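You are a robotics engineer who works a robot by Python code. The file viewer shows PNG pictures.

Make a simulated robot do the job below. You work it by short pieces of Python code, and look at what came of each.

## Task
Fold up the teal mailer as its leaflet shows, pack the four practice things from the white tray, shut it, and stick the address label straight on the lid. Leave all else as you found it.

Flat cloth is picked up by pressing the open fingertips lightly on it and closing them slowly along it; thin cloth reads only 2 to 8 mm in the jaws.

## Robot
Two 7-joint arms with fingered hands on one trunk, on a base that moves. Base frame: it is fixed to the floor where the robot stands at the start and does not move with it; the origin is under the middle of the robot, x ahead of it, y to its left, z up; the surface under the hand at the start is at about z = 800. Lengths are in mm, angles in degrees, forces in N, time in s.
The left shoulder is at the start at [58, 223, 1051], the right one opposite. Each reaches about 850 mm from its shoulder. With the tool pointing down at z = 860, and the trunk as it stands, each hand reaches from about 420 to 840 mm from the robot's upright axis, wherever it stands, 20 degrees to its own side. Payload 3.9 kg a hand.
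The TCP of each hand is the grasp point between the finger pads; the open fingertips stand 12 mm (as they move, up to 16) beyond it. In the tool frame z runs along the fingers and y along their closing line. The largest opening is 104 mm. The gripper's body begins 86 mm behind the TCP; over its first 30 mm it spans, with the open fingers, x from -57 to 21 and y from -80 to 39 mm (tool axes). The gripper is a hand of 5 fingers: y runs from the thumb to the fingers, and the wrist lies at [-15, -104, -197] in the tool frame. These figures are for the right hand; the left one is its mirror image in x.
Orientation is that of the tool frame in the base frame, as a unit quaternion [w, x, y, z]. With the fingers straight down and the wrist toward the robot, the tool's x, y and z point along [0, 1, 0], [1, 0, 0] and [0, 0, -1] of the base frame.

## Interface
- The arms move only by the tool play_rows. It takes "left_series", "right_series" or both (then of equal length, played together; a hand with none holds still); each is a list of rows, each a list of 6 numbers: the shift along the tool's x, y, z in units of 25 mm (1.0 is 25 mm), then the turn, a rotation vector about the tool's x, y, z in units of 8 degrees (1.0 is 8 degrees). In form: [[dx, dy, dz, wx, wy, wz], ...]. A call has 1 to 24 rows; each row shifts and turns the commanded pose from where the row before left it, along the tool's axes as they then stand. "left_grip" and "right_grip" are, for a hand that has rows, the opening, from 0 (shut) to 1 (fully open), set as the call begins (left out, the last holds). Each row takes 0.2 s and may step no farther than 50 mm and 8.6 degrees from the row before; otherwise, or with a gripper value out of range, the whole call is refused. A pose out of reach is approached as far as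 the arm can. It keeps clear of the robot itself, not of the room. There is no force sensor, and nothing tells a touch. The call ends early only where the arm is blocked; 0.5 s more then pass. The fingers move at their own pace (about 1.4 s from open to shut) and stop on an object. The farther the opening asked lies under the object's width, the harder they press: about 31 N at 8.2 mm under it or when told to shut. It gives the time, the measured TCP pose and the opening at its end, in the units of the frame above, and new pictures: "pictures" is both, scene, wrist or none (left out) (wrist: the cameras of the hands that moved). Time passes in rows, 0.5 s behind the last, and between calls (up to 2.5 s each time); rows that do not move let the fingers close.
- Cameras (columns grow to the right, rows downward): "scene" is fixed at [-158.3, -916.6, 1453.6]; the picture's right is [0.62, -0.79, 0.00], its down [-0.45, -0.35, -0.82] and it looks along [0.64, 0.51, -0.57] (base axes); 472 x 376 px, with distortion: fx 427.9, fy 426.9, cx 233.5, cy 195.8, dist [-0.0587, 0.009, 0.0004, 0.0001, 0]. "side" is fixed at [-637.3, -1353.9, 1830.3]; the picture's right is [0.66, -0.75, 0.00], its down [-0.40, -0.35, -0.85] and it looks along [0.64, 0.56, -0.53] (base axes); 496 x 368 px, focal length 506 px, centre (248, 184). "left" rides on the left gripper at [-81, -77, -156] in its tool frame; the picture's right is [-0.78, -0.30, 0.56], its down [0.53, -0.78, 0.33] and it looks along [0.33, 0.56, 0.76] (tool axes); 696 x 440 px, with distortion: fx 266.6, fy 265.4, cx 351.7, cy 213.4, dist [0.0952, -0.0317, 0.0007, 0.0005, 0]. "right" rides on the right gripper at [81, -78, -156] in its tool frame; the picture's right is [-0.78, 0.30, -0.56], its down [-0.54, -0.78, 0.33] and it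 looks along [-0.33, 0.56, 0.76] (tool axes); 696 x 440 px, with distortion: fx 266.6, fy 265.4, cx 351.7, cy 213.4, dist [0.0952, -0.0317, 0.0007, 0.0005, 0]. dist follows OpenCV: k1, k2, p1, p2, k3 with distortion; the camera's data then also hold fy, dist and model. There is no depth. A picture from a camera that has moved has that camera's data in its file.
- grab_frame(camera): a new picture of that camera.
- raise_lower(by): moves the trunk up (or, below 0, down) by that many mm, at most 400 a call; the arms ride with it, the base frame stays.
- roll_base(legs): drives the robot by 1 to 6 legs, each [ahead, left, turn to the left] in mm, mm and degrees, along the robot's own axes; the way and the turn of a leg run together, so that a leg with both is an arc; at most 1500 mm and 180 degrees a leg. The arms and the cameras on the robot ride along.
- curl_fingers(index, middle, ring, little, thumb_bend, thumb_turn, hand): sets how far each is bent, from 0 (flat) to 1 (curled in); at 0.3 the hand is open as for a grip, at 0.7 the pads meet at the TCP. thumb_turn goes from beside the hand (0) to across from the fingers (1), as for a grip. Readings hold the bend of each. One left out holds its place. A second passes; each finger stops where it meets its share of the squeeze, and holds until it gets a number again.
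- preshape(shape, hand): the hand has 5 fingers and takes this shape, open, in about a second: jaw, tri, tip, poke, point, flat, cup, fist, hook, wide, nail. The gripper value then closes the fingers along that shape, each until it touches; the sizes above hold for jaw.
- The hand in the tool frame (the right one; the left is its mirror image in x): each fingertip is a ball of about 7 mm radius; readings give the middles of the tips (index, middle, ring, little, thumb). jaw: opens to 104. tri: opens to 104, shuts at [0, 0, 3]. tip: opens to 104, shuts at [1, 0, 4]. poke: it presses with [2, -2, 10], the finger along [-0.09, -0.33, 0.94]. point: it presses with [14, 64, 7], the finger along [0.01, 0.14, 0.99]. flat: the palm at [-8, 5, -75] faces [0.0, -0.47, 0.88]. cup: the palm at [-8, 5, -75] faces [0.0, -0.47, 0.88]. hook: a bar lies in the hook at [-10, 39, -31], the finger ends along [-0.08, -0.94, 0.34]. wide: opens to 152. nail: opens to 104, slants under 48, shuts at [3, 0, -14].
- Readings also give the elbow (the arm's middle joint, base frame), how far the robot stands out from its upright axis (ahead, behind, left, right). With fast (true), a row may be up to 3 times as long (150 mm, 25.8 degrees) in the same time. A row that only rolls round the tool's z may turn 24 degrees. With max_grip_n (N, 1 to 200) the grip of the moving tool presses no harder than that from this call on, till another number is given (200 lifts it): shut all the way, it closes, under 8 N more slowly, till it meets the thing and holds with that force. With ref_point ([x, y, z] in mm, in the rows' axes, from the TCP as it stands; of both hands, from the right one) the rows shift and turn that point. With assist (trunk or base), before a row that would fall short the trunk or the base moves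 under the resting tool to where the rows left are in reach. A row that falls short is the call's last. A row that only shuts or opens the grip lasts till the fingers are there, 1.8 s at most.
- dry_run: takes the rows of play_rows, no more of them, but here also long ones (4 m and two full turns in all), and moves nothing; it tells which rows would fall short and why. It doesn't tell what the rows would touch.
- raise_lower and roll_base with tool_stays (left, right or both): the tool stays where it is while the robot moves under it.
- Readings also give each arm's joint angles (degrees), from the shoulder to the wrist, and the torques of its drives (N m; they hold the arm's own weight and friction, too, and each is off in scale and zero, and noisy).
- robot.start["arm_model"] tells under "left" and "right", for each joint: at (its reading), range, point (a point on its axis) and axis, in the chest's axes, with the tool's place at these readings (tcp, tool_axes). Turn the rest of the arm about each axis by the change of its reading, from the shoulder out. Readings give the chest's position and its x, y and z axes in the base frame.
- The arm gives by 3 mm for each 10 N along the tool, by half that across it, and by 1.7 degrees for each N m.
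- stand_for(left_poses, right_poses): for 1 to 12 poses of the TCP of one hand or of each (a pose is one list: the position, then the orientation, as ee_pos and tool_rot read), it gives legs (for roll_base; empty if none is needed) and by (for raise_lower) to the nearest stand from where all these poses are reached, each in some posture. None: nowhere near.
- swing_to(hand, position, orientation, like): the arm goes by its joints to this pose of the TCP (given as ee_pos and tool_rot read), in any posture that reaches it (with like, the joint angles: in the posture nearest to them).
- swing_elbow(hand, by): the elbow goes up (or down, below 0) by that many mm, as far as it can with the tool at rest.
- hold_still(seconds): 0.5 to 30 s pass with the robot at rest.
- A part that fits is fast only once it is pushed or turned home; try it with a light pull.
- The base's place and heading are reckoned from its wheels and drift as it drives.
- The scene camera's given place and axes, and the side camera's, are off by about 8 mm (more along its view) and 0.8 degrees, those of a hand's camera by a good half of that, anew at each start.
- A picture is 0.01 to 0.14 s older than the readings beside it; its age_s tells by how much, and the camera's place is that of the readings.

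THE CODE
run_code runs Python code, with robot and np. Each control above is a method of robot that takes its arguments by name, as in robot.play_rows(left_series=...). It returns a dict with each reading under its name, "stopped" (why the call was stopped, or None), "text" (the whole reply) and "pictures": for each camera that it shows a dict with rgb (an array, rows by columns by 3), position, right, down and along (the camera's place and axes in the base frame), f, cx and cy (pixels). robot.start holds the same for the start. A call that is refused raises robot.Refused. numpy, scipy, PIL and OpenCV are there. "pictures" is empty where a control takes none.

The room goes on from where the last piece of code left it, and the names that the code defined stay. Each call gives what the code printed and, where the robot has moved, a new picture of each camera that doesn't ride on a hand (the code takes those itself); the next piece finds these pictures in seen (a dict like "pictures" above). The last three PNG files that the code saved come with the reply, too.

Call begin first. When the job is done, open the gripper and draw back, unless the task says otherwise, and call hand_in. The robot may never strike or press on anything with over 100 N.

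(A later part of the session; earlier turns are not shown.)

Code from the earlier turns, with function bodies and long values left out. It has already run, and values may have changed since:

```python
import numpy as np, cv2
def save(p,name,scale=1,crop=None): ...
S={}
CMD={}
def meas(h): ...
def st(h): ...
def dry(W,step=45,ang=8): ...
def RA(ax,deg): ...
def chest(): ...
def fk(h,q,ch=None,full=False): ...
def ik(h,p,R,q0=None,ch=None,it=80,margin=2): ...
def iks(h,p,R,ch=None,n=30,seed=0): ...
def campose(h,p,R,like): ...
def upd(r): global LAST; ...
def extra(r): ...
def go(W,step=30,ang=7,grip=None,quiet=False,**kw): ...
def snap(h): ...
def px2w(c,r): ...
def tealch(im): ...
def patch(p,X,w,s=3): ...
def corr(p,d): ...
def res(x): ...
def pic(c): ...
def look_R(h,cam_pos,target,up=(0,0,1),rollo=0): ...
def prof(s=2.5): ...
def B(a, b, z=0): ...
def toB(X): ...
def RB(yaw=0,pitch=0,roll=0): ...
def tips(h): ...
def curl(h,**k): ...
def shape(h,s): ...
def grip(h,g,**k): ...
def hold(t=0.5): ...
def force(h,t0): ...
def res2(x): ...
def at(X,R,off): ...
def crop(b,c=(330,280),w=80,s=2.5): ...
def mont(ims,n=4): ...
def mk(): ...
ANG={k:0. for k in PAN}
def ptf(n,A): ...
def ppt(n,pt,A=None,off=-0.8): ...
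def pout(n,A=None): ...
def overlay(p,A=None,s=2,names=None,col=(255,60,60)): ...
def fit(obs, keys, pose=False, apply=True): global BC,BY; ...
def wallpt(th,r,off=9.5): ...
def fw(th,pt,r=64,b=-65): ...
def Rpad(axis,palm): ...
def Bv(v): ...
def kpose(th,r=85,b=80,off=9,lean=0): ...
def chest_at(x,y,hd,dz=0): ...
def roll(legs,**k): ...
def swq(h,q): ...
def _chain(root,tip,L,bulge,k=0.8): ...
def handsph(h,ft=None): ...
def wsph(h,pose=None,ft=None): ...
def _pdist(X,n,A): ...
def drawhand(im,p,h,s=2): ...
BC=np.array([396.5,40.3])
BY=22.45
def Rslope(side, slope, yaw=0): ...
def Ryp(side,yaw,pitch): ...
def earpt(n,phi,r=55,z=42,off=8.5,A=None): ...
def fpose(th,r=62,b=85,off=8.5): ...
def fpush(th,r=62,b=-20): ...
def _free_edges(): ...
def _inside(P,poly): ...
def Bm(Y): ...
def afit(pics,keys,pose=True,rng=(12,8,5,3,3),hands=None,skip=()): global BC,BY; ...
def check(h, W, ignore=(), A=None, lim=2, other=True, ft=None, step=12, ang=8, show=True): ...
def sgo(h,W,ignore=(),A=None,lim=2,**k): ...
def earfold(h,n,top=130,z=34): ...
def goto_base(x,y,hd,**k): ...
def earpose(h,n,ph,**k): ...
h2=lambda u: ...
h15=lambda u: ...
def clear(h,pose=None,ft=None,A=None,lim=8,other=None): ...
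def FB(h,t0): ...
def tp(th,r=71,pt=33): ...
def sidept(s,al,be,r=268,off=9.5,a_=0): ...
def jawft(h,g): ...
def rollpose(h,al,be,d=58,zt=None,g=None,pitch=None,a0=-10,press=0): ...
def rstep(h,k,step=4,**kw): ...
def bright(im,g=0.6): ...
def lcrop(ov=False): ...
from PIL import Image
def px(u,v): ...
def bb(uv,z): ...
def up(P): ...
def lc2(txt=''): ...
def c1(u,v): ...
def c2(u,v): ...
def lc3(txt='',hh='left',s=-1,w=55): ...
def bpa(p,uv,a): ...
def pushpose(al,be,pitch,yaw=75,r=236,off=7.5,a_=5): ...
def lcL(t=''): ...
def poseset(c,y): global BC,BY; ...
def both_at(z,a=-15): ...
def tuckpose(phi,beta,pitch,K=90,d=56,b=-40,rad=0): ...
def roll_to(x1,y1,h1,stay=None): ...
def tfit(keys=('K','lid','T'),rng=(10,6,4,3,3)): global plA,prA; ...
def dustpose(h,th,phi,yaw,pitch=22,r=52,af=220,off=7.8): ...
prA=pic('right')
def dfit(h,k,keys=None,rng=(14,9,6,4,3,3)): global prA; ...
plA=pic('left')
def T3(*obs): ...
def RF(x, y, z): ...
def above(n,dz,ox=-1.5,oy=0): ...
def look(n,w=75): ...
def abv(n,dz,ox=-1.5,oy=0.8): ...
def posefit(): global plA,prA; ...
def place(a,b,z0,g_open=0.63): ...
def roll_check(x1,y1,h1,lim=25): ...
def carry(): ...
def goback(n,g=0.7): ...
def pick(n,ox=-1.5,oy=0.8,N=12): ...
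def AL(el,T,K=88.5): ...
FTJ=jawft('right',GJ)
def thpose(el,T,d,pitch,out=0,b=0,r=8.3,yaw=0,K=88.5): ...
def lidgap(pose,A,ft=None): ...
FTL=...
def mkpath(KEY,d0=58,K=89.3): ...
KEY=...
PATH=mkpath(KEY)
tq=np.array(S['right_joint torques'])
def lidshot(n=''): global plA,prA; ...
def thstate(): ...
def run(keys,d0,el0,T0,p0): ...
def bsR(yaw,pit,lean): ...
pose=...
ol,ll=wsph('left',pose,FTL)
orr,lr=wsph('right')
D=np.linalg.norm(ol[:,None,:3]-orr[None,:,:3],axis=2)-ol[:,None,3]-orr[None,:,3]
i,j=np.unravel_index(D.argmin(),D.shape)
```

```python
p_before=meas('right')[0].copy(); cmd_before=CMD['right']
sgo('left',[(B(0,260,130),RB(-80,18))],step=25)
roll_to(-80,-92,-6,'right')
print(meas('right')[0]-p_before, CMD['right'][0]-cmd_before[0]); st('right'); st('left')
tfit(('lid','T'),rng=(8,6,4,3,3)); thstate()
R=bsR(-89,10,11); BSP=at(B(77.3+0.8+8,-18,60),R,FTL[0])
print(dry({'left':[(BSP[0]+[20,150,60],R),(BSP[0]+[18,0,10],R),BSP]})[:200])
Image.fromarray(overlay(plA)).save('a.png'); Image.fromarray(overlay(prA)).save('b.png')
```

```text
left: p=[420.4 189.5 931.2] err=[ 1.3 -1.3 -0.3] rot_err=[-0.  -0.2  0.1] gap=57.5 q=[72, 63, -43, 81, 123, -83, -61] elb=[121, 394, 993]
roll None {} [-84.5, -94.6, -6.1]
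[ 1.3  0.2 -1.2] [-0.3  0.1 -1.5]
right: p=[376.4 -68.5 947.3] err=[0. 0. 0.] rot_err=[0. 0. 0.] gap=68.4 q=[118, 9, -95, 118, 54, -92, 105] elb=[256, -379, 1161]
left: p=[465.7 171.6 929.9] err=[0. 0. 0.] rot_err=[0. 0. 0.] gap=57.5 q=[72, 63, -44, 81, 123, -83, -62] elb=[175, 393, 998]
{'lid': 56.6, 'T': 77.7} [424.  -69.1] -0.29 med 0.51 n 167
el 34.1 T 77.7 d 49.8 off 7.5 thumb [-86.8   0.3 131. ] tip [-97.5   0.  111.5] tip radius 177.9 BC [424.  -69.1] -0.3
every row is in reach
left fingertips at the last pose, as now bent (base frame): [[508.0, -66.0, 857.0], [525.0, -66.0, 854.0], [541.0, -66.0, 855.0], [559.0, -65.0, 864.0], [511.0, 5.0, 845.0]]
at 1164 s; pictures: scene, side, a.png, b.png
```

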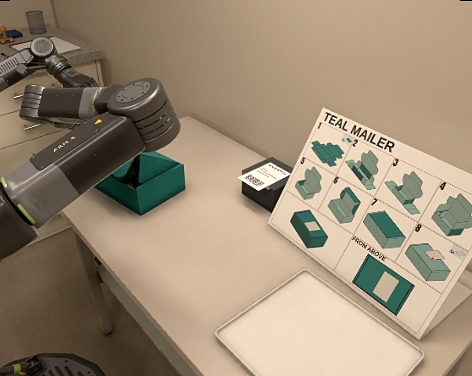

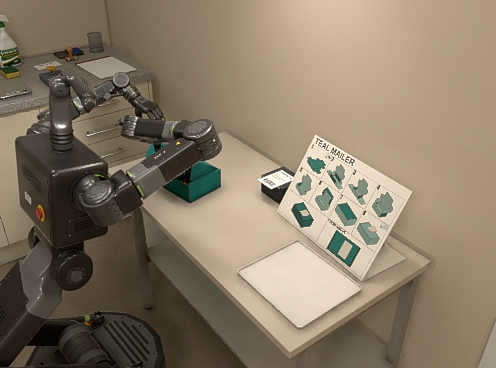

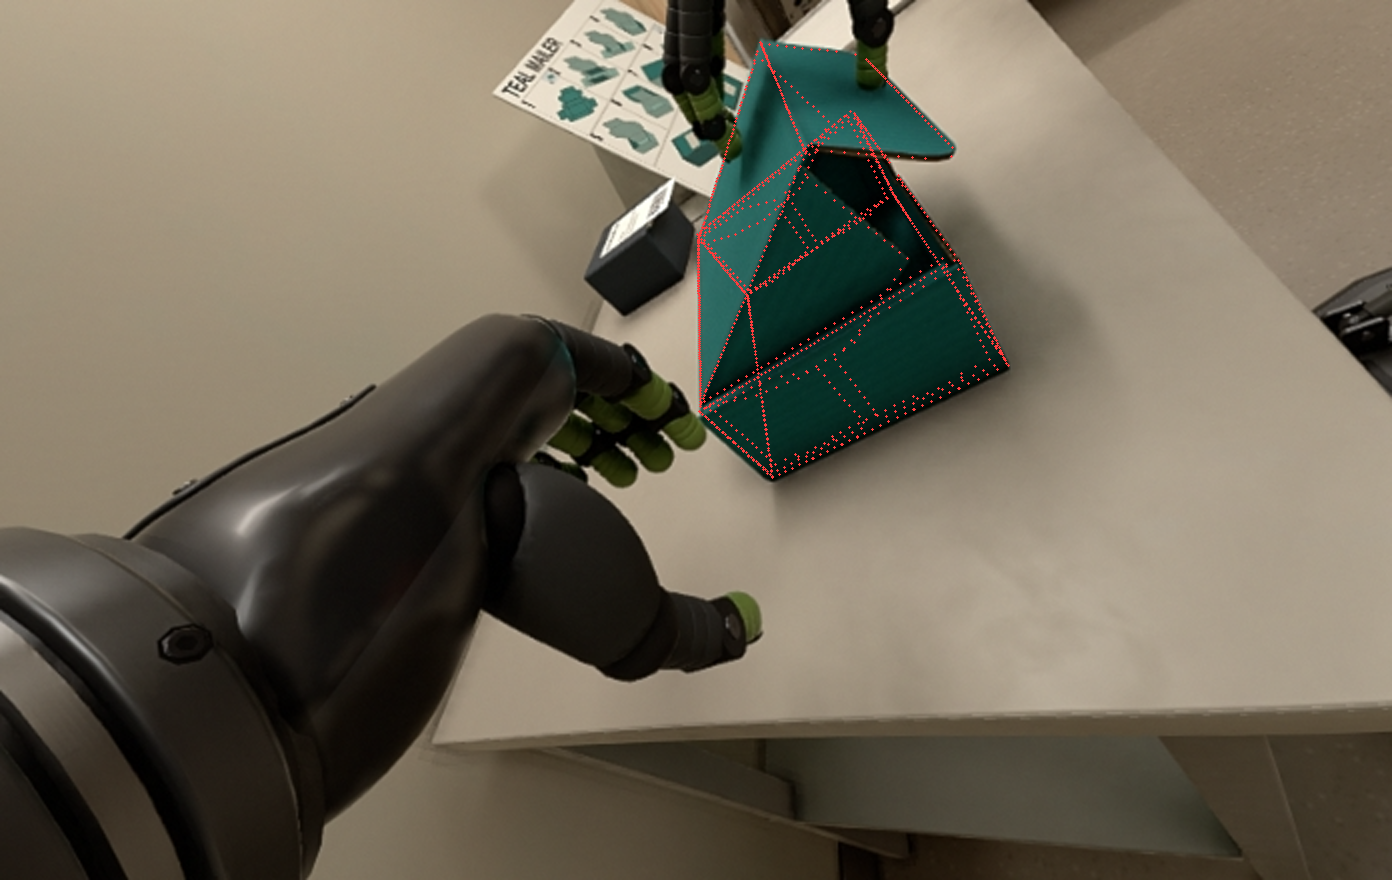

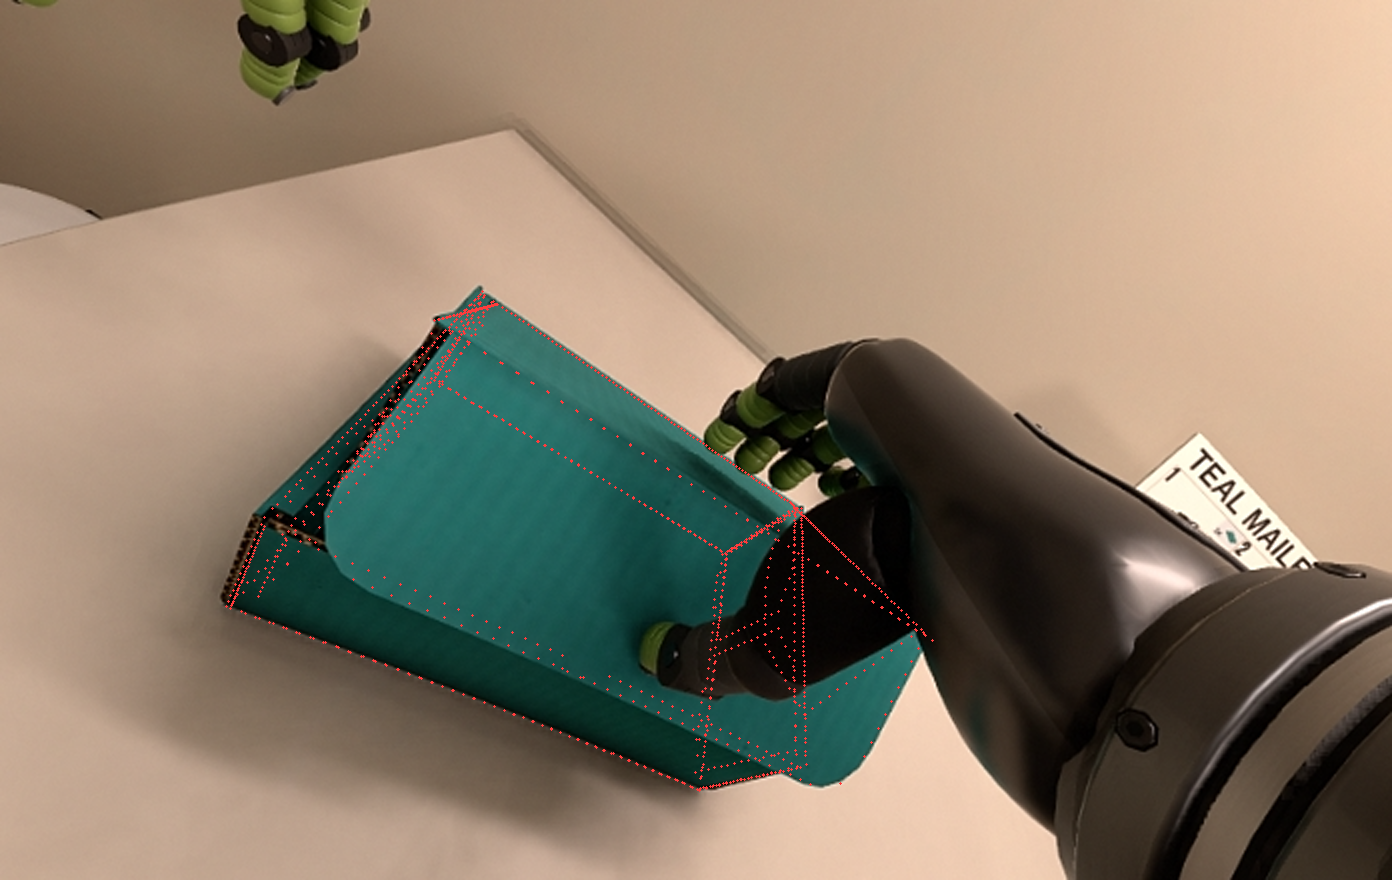

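```python
grip('left',1.0,max_grip_n=31); hold(0.5)
ANG['T']=79
Wl=[(BSP[0]+[22,170,70],R),(BSP[0]+[20,60,25],R),(BSP[0]+[16,0,2],R)]
for w in Wl: print(clear('left',w,FTL,ANG,lim=15,other=wsph('right')))
sgo('left',Wl,step=20,lim=6); hold(0.5); tql=np.array(S['left_joint torques'])
for dx in (8,4,1,-1):
    assert go({'left':[(BSP[0]+[dx,0,0],R)]},step=4,quiet=True)
    print(dx,force('left',tql).round(1),[toB(t).round(1).tolist() for t in tips('left')[[0,4]]])
tfit(('lid','T'),rng=(8,6,4,3,3)); thstate()
Image.fromarray(overlay(plA)).save('a.png'); Image.fromarray(overlay(prA)).save('b.png')
```

```text
left: p=[529.7 -30.9 854.8] err=[-0.2 -1.1 -1. ] rot_err=[-0.   0.   0.1] gap=101.4 q=[82, 27, -55, 56, 107, -86, -54] elb=[301, 226, 972]
8 [-0.6  0.3 -0.3] [[93.6, -17.4, 60.3], [94.3, 98.3, 40.5]]
4 [-0.6 -0.8 -0.8] [[89.6, -17.8, 61.1], [90.3, 97.9, 41.3]]
1 [-0.1 -0.8 -0.4] [[87.1, -18.3, 62.2], [87.5, 98.5, 43.2]]
-1 [ 1.3  0.5 -0.6] [[84.7, -20.1, 61.2], [85.8, 98.0, 41.3]]
{'lid': 56.6, 'T': 77.5} [423.5 -68.7] 0.17 med 0.48 n 62
el 34.1 T 77.5 d 49.5 off 8.2 thumb [-87.2   0.5 131.6] tip [-97.7   0.  111.5] tip radius 178.1 BC [423.5 -68.7] 0.2
at 1173 s; pictures: scene, side, a.png, b.png
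```

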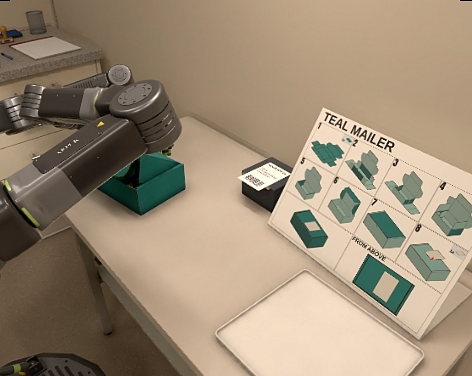

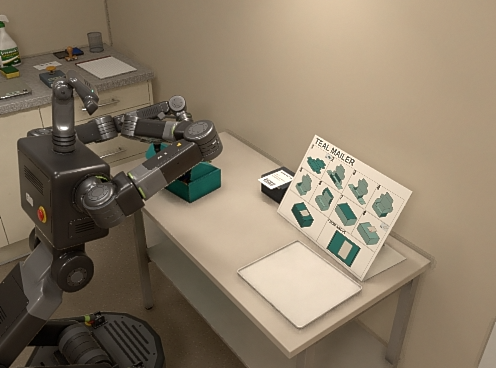

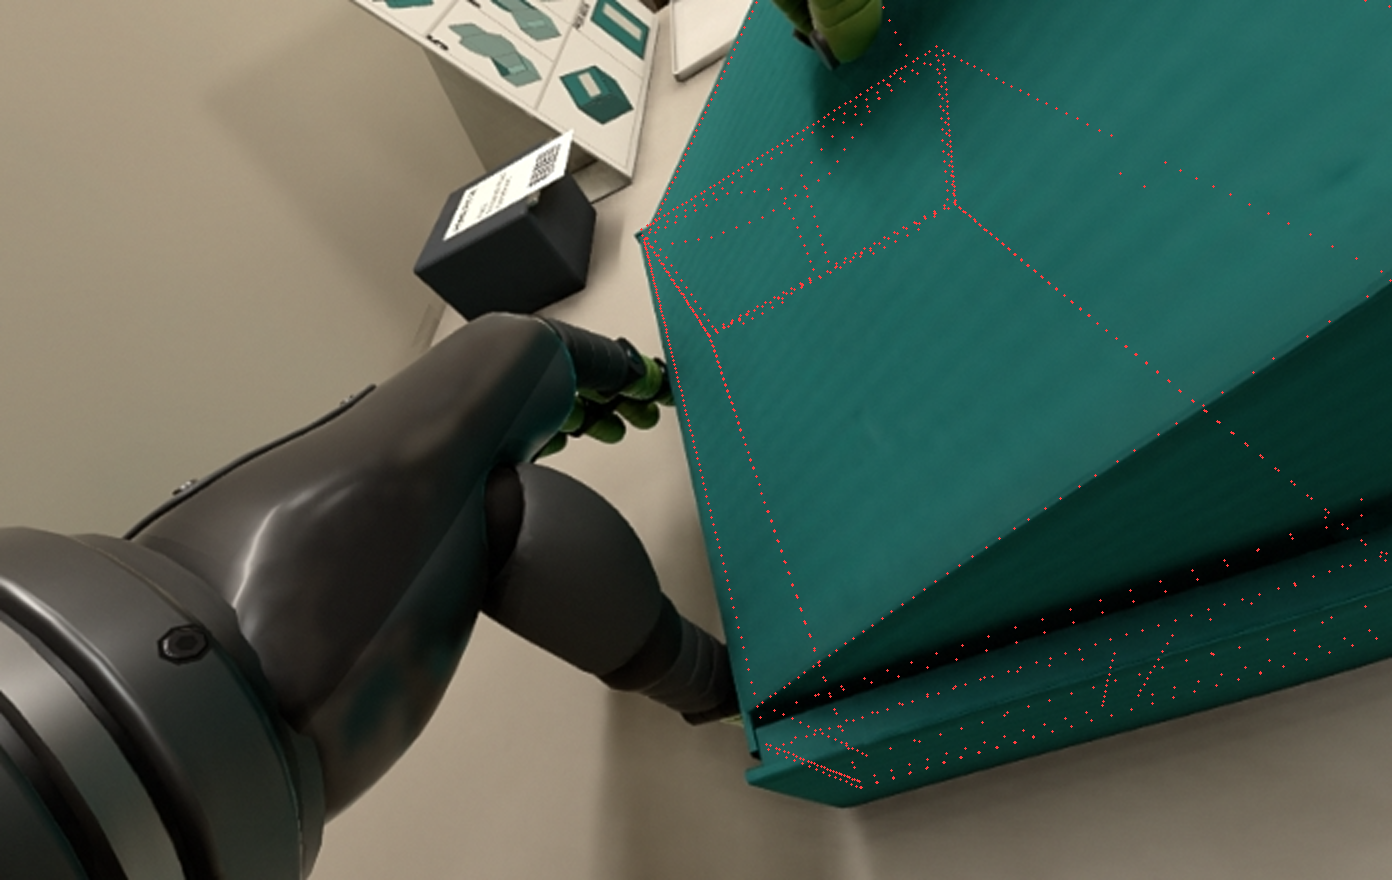

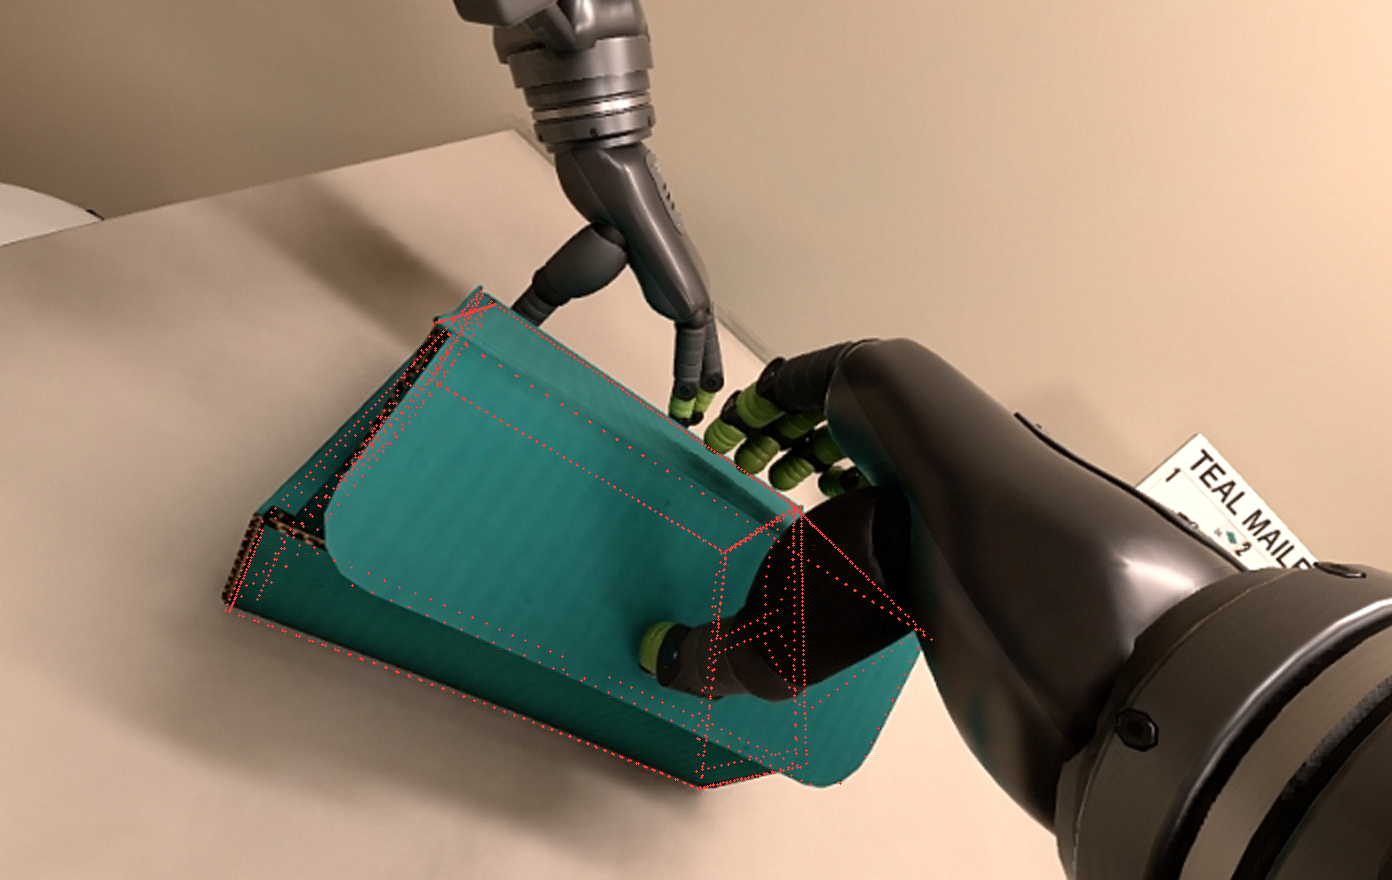

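```python
hold(0.5)
run([(34.5,84,16),(34.5,90,16),(34,96,17),(33,101,18)],49.5,34,79,16)
print(force('left',tql).round(1))
tfit(('lid','T'),rng=(10,6,4,3,3)); thstate()
Image.fromarray(overlay(plA)).save('a.png'); Image.fromarray(overlay(prA)).save('b.png')
```

```text
34.5 84 49.0 [-1.4  0.1  1.8] [-0.  -0.7  1.4] [7.2 7.5] T:thumb3:-0
34.5 90 48.4 [-1.5  1.3  1.5] [-0.2  0.3  2.3] [6.6 6.9] T:thumb3:-0
34 96 47.8 [-1.8  1.   1.4] [0.8 0.5 0.8] [7.  7.2] T:thumb3:-0
33 101 47.3 [-2.7  0.4  1.8] [-0.7  0.3  1.1] [7.3 7.6] T:thumb3:-0
[ 1.7 -1.  -1.1]
{'lid': 60.4, 'T': 96.8} [424.9 -69.7] 0.02 med 0.52 n 101
el 30.3 T 96.8 d 38.9 off 9.6 thumb [-74.9   1.5 120. ] tip [-79.7   0.   87.1] tip radius 156.9 BC [424.9 -69.7] 0.0
at 1180 s; pictures: scene, side, a.png, b.png
```

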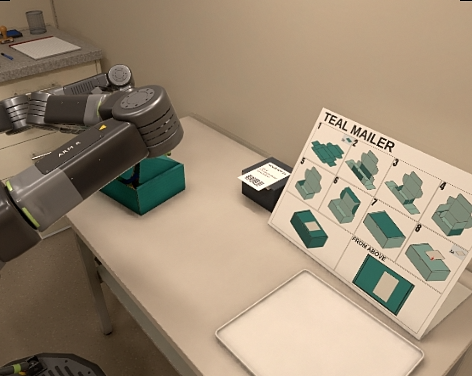

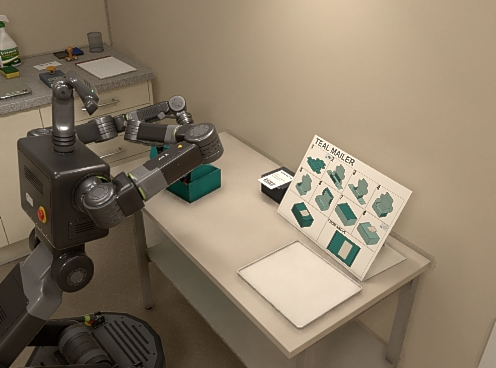

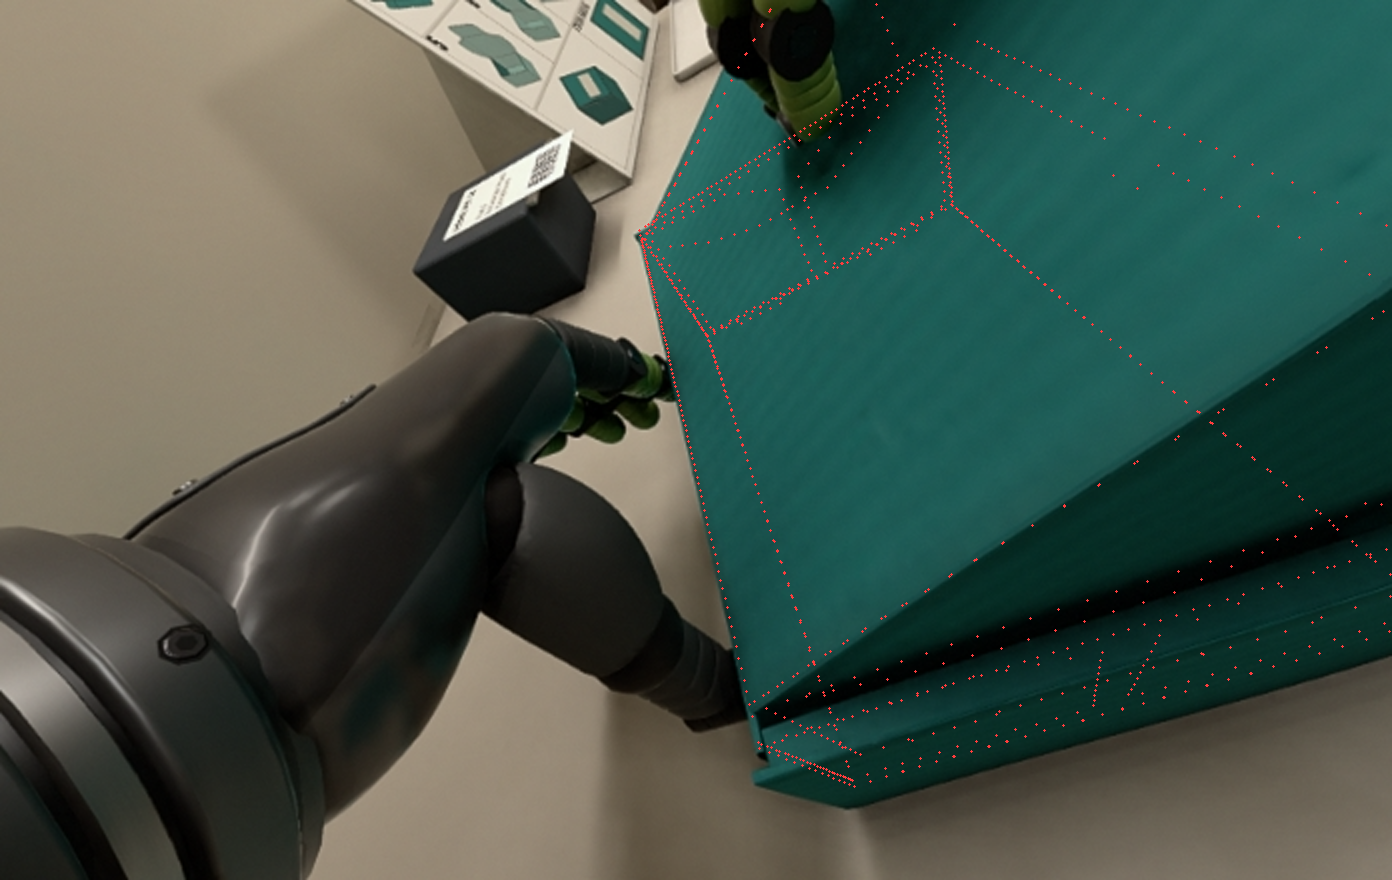

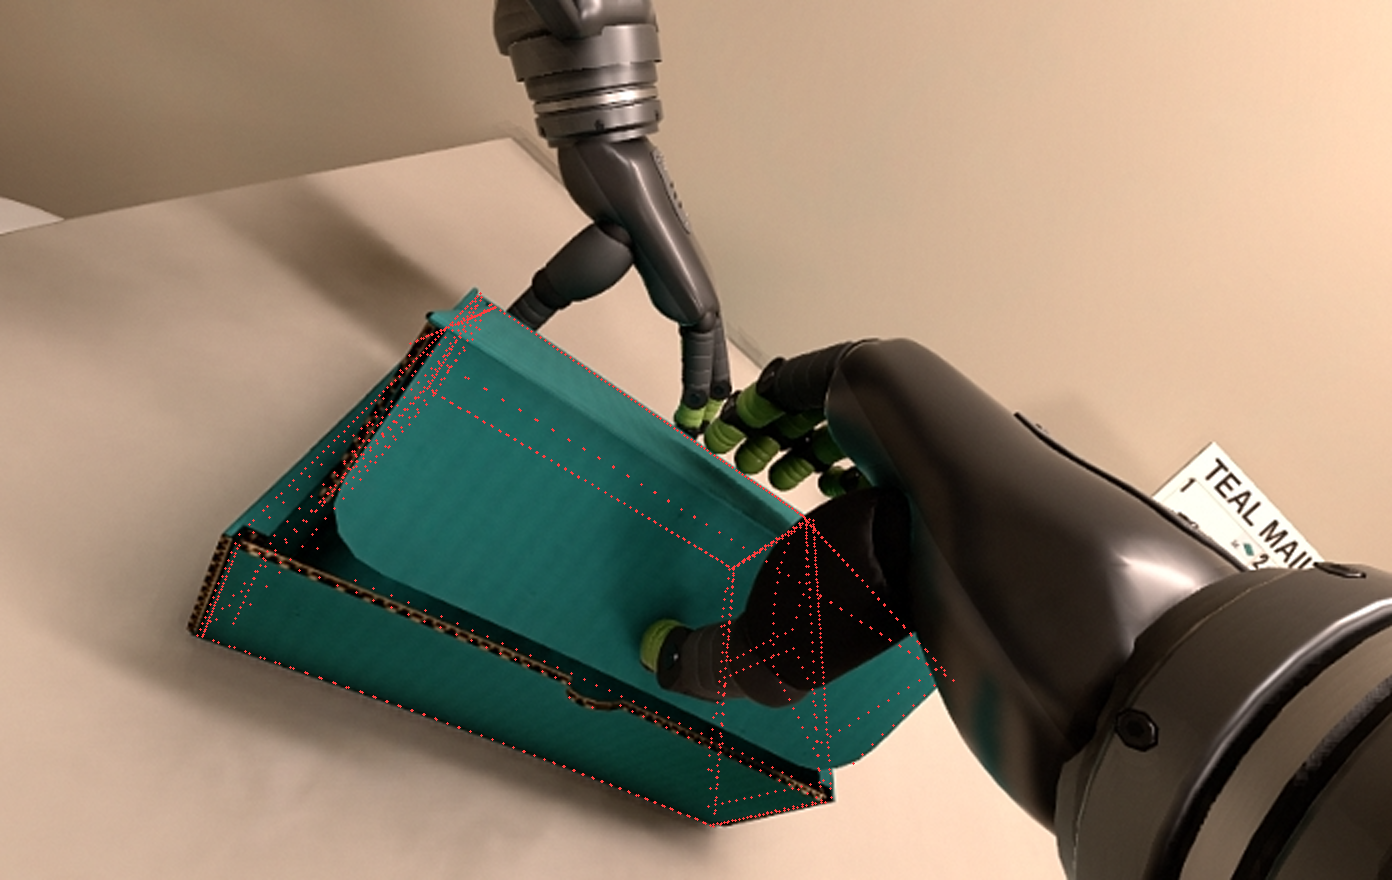

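```python
ims=[]
for el,T in [(33,101),(33,98)]:
    o=overlay(prA,AL(el,T,89.3),s=3,names=['T','F','lid']); ims.append(o[400:1300,250:1450])
Image.fromarray(np.vstack(ims)).save('b.png')
```

```text
at 1180 s; pictures: b.png
```

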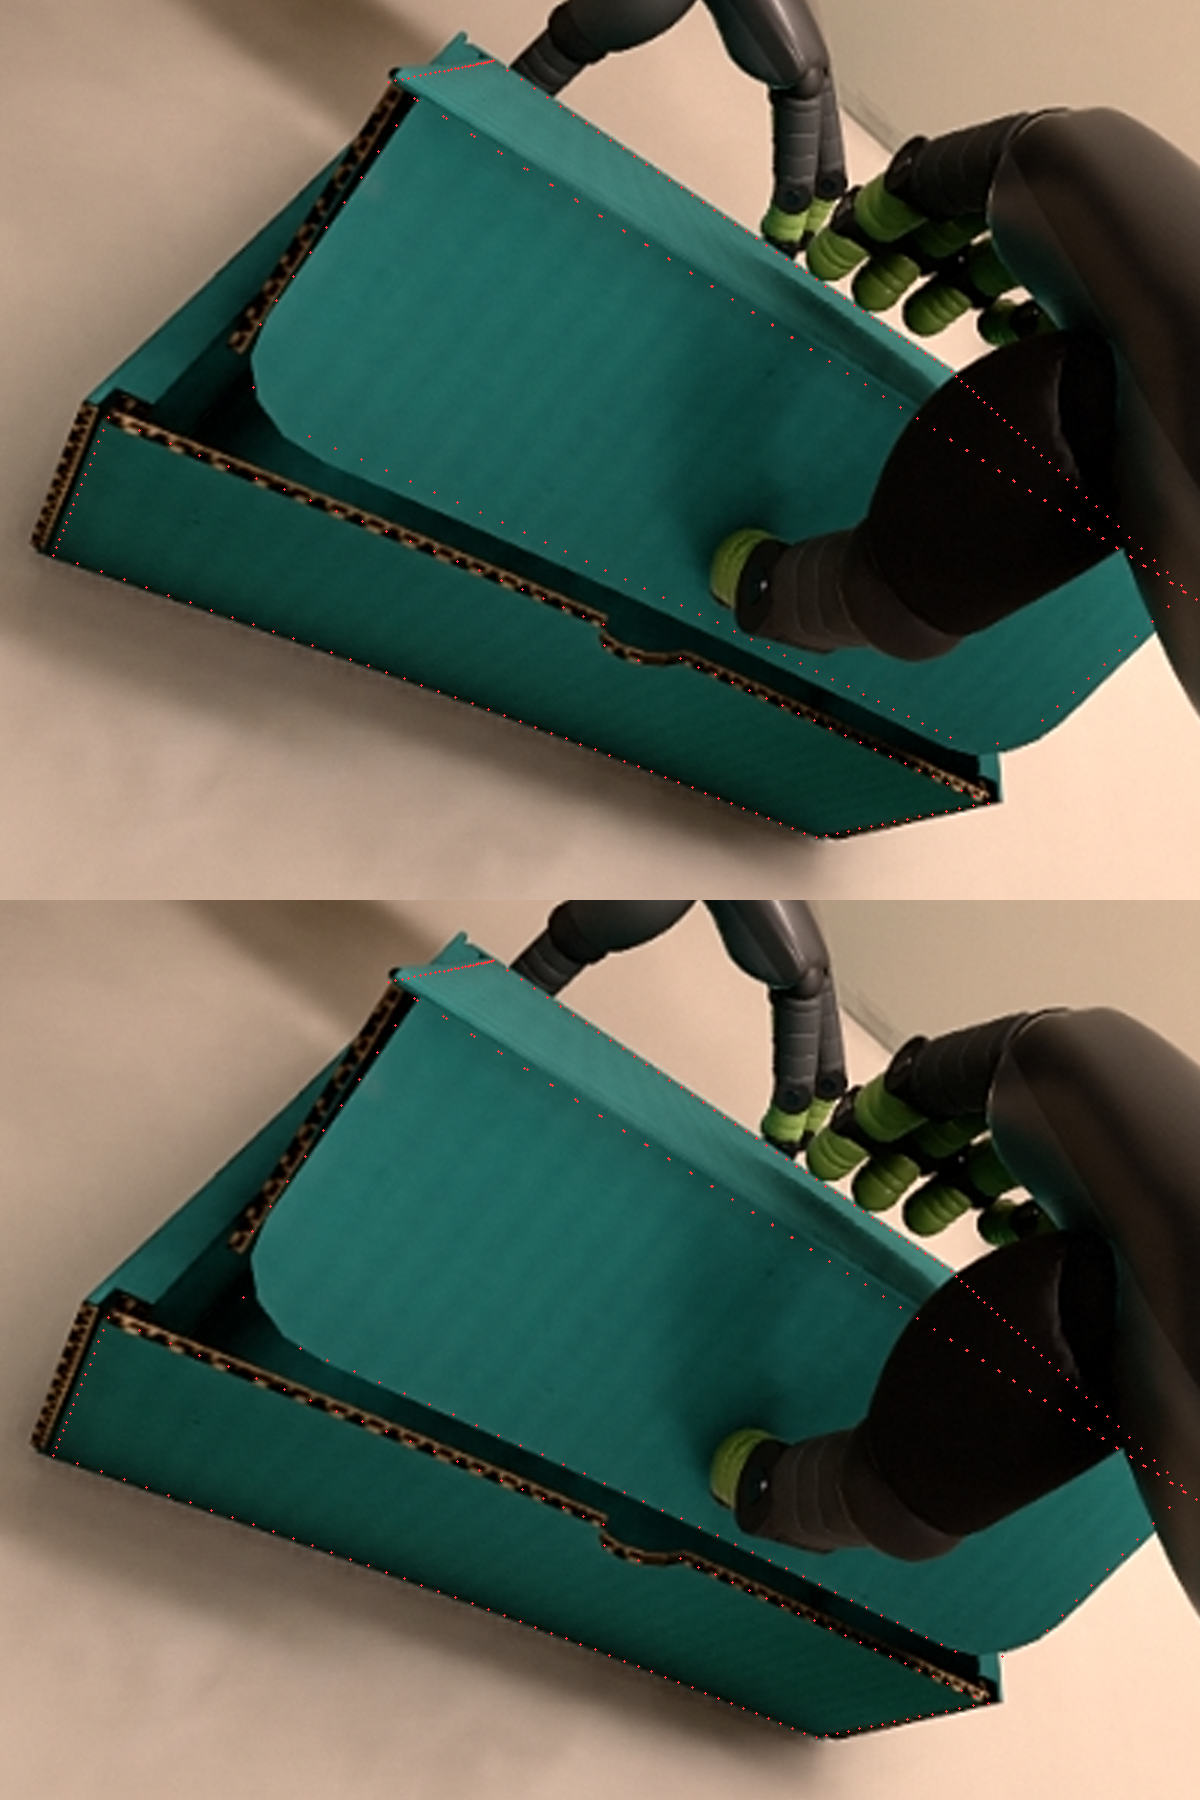

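```python
run([(32,104.5,18.5),(29.5,104.5,19)],47.3,33,101,18)
prA=pic('right'); 
o=overlay(prA,AL(29.5,103,89.3),s=3,names=['T','F','lid']); Image.fromarray(o[400:1300,250:1450]).save('b.png')
print(ppt('T',(374,0),AL(29.5,103,89.3),0).round(1))
```

```text
32 104.5 46.9 [-2.2  0.6  1.4] [-0.8 -0.1  1.3] [7.4 7.6] T:thumb3:-0
29.5 104.5 46.7 [-1.2  0.8  1.2] [0.4 0.5 1.9] [5.7 5.9] T:thumb3:-0
[-71.8   0.   82. ]
at 1184 s; pictures: scene, side, b.png
```

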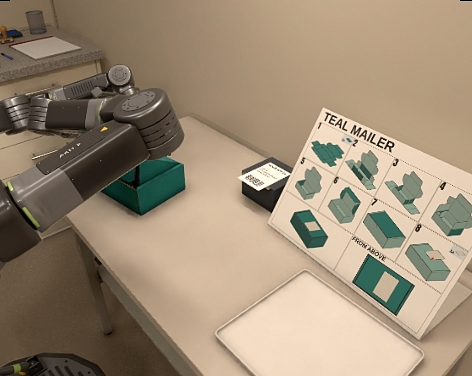

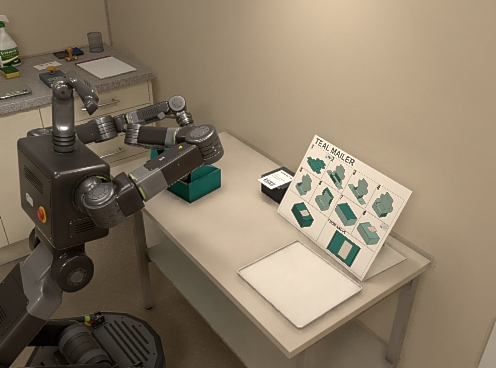

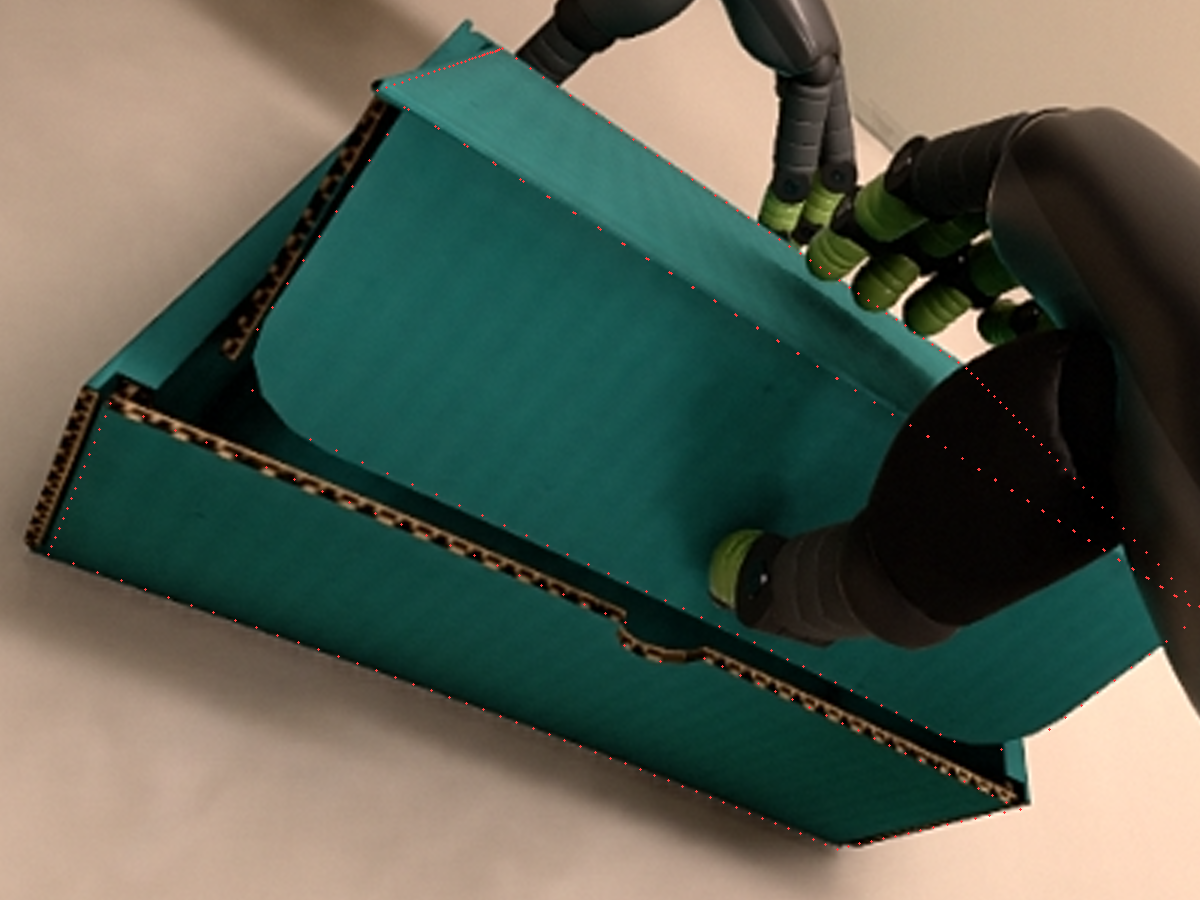

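```python
run([(27,104.3,19.5),(24.5,103.5,20),(22,102.5,20),(20.5,101.5,20)],46.7,29.5,104.5,19)
prA=pic('right'); plA=pic('left')
o=overlay(prA,AL(20.5,100,89.3),s=3,names=['T','F','lid']); Image.fromarray(o[400:1300,250:1450]).save('b.png'); save(plA,'a.png',2)
print([toB(t).round(1).tolist() for t in tips('right')]); print({k:v for k,v in S.items() if 'right' in k and ('bend' in k or 'finger' in k or 'curl' in k)})
```

```text
27 104.3 46.5 [-0.9  1.   1.3] [-1.2 -0.1  1.7] [3.8 4.1] T:thumb3:-0
24.5 103.5 46.4 [0.8 1.3 0.3] [-0.9 -0.9  1.6] [1.9 2.1] lid:index3:2 lid:middle3:2 T:thumb3:-0
22 102.5 46.2 [-0.5  0.6  1.5] [-1.1  0.9  2.4] [-0.7 -0.5] lid:index3:-1 lid:middle3:-0 lid:ring3:3 T:thumb3:-0
20.5 101.5 46.2 [2.  0.7 2.1] [-1.1 -0.2  2.3] [-2.3 -2.1] lid:index3:-2 lid:middle3:-2 lid:ring3:1 T:thumb3:-0
[[-2.2, 6.7, 113.8], [-1.5, -10.3, 114.7], [-7.6, -27.1, 117.2], [-10.6, -42.0, 128.2], [-79.8, -0.2, 87.6]]
{'right_finger_gap': 66.2, 'right_bend': [0.45, 0.45, 0.48, 0.5, 0.44, 0.99], 'right_fingertips': [[6.3, 39.5, 4.7], [-10.7, 40.4, 4.1], [-27.5, 35.5, -0.4], [-42.4, 36.4, -11.7], [-0.3, -42.4, 2.6]]}
at 1191 s; pictures: scene, side, b.png, a.png
```

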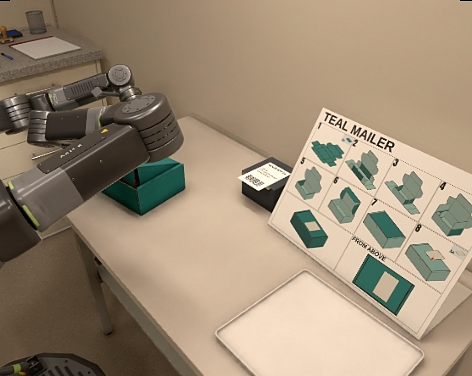

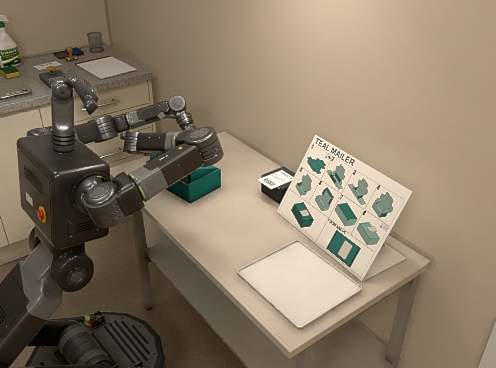

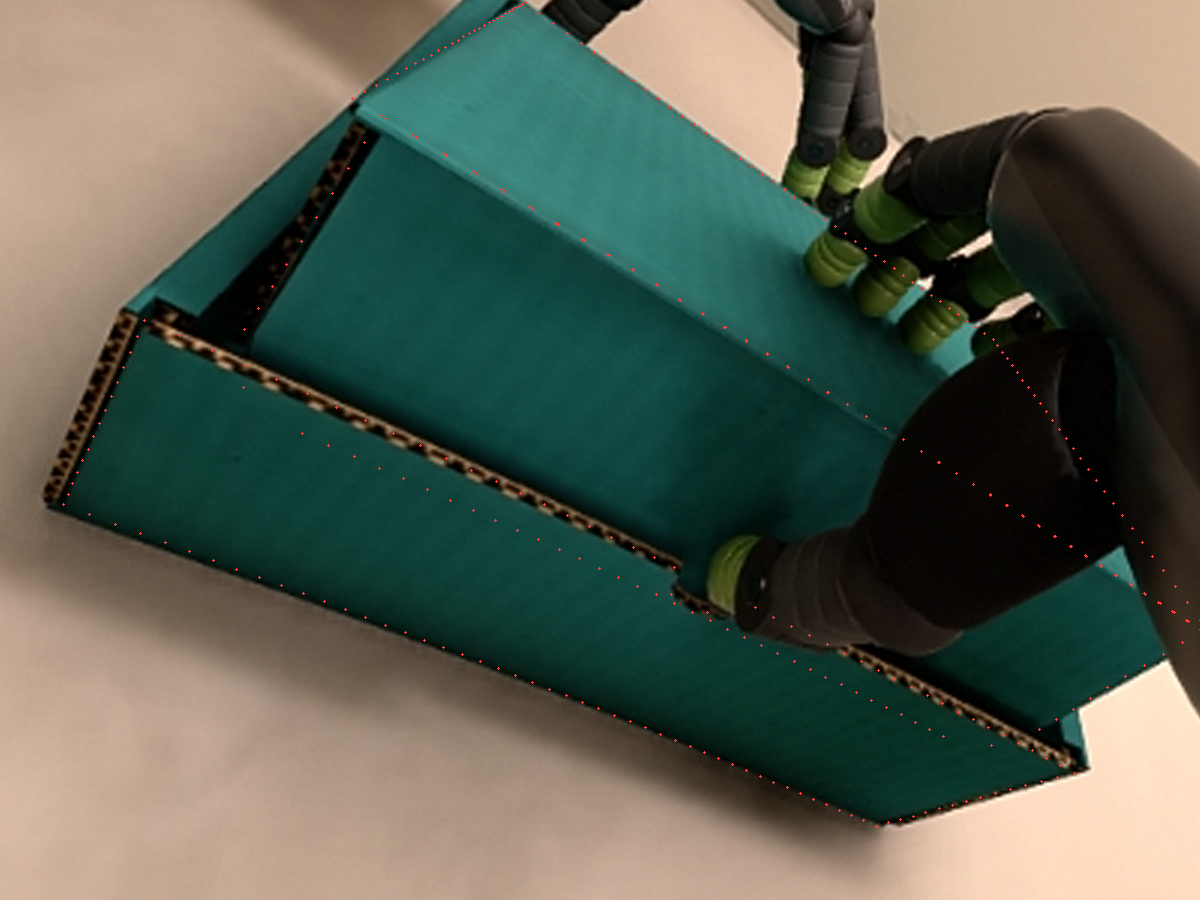

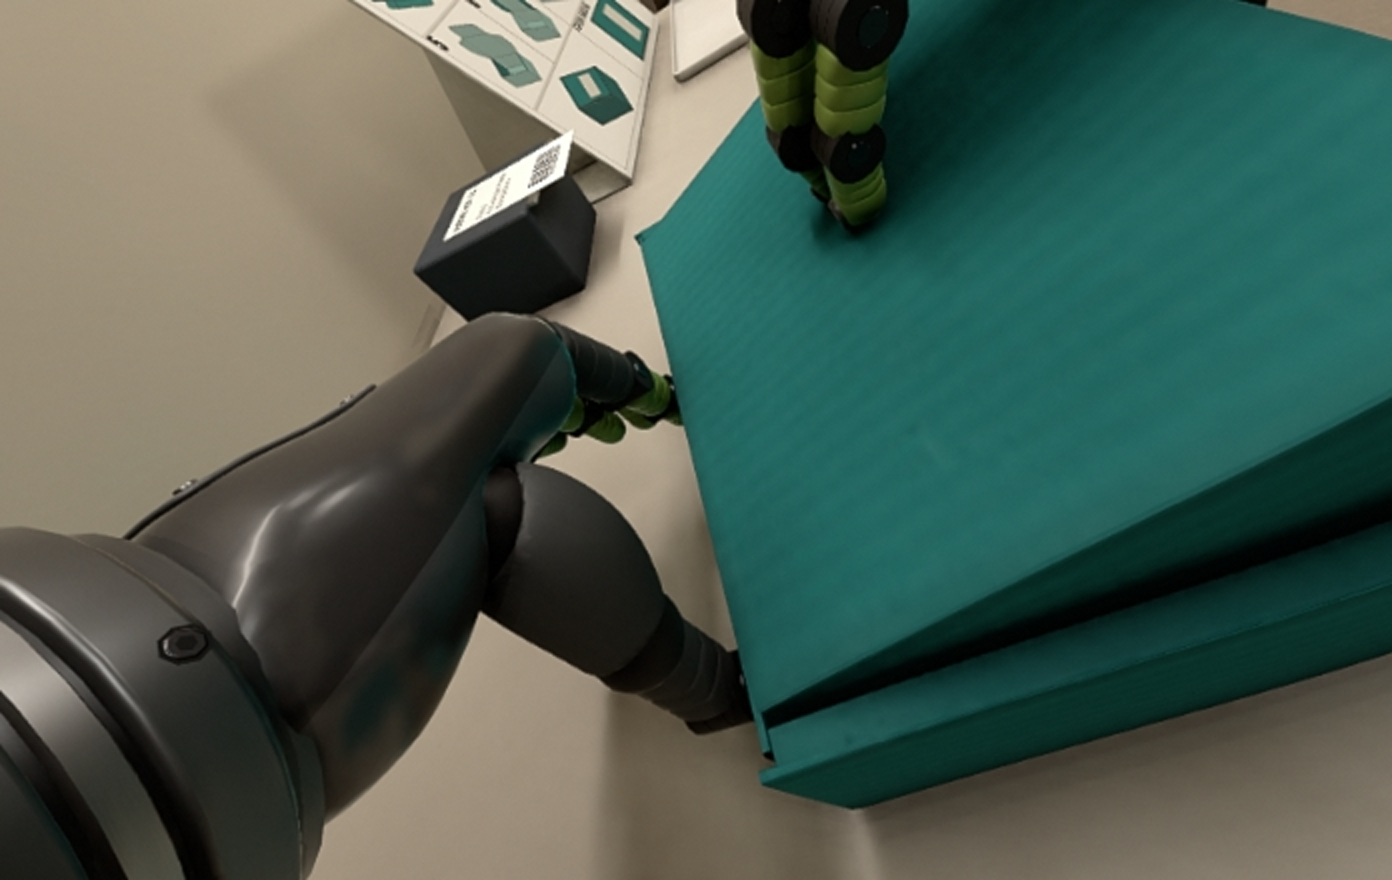

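```python
curl('right',thumb_bend=0.28); FT=np.array(S['right_fingertips']); print(FT.round(1),[toB(t).round(1).tolist() for t in tips('right')[[0,1,4]]])
def fpose(el,pitch,s=87,b=6.5,r=9.6):
    A=AL(el,88+el*0.55,89.3); P=ppt('lid',(154+s,b),A,-r); return at(B(*P),RB(0,pitch),FT[0]),A
X=toB(tips('right')[0]); print(X, ppt('lid',(154+87,6.5),AL(19,100,89.3),-9.6))
for el,pi_ in [(17,17),(13,14),(9,11),(5,8),(2,5)]:
    pose,A=fpose(el,pi_); c=clear('right',pose,FT,A,lim=5,other=wsph('left'))
    assert go({'right':[pose]},step=4,quiet=True)
    print(el,force('right',tq).round(1),(meas('right')[0]-pose[0]).round(1),c)
prA=pic('right'); plA=pic('left'); save(prA,'b.png',2); save(plA,'a.png',2)
```

```text
[[  5.5  39.5   2.5]
 [-10.7  40.4   4.1]
 [-27.5  35.5  -0.4]
 [-42.4  36.4 -11.7]
 [ -3.6 -62.2  -0.3]] [[-2.3, 5.9, 115.0], [-0.9, -10.3, 113.8], [-98.8, -3.3, 83.0]]
[ -2.3   5.9 115. ] [ -2.1   6.5 113.5]
17 [3.3 0.5 2. ] [ 0.4 -0.   2.2] lid:middle3:-0 lid:index3:1 lid:ring3:1
13 [3.2 1.1 2.4] [-0.7 -1.   2.8] lid:middle3:-1 lid:index3:0 lid:ring3:1
9 [ 2.1 -0.2  3.1] [-0.3 -0.1  3.1] lid:middle3:-1 lid:index3:1 lid:ring3:2
5 [3.9 0.6 1.7] [0.  0.1 1.9] lid:middle3:-1 lid:index3:1 lid:ring3:2
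2 [ 4.1  1.  -1. ] [-0.   0.7  0.2] lid:middle3:-1 lid:index3:1 lid:ring3:3
at 1198 s; pictures: scene, side, b.png, a.png
```

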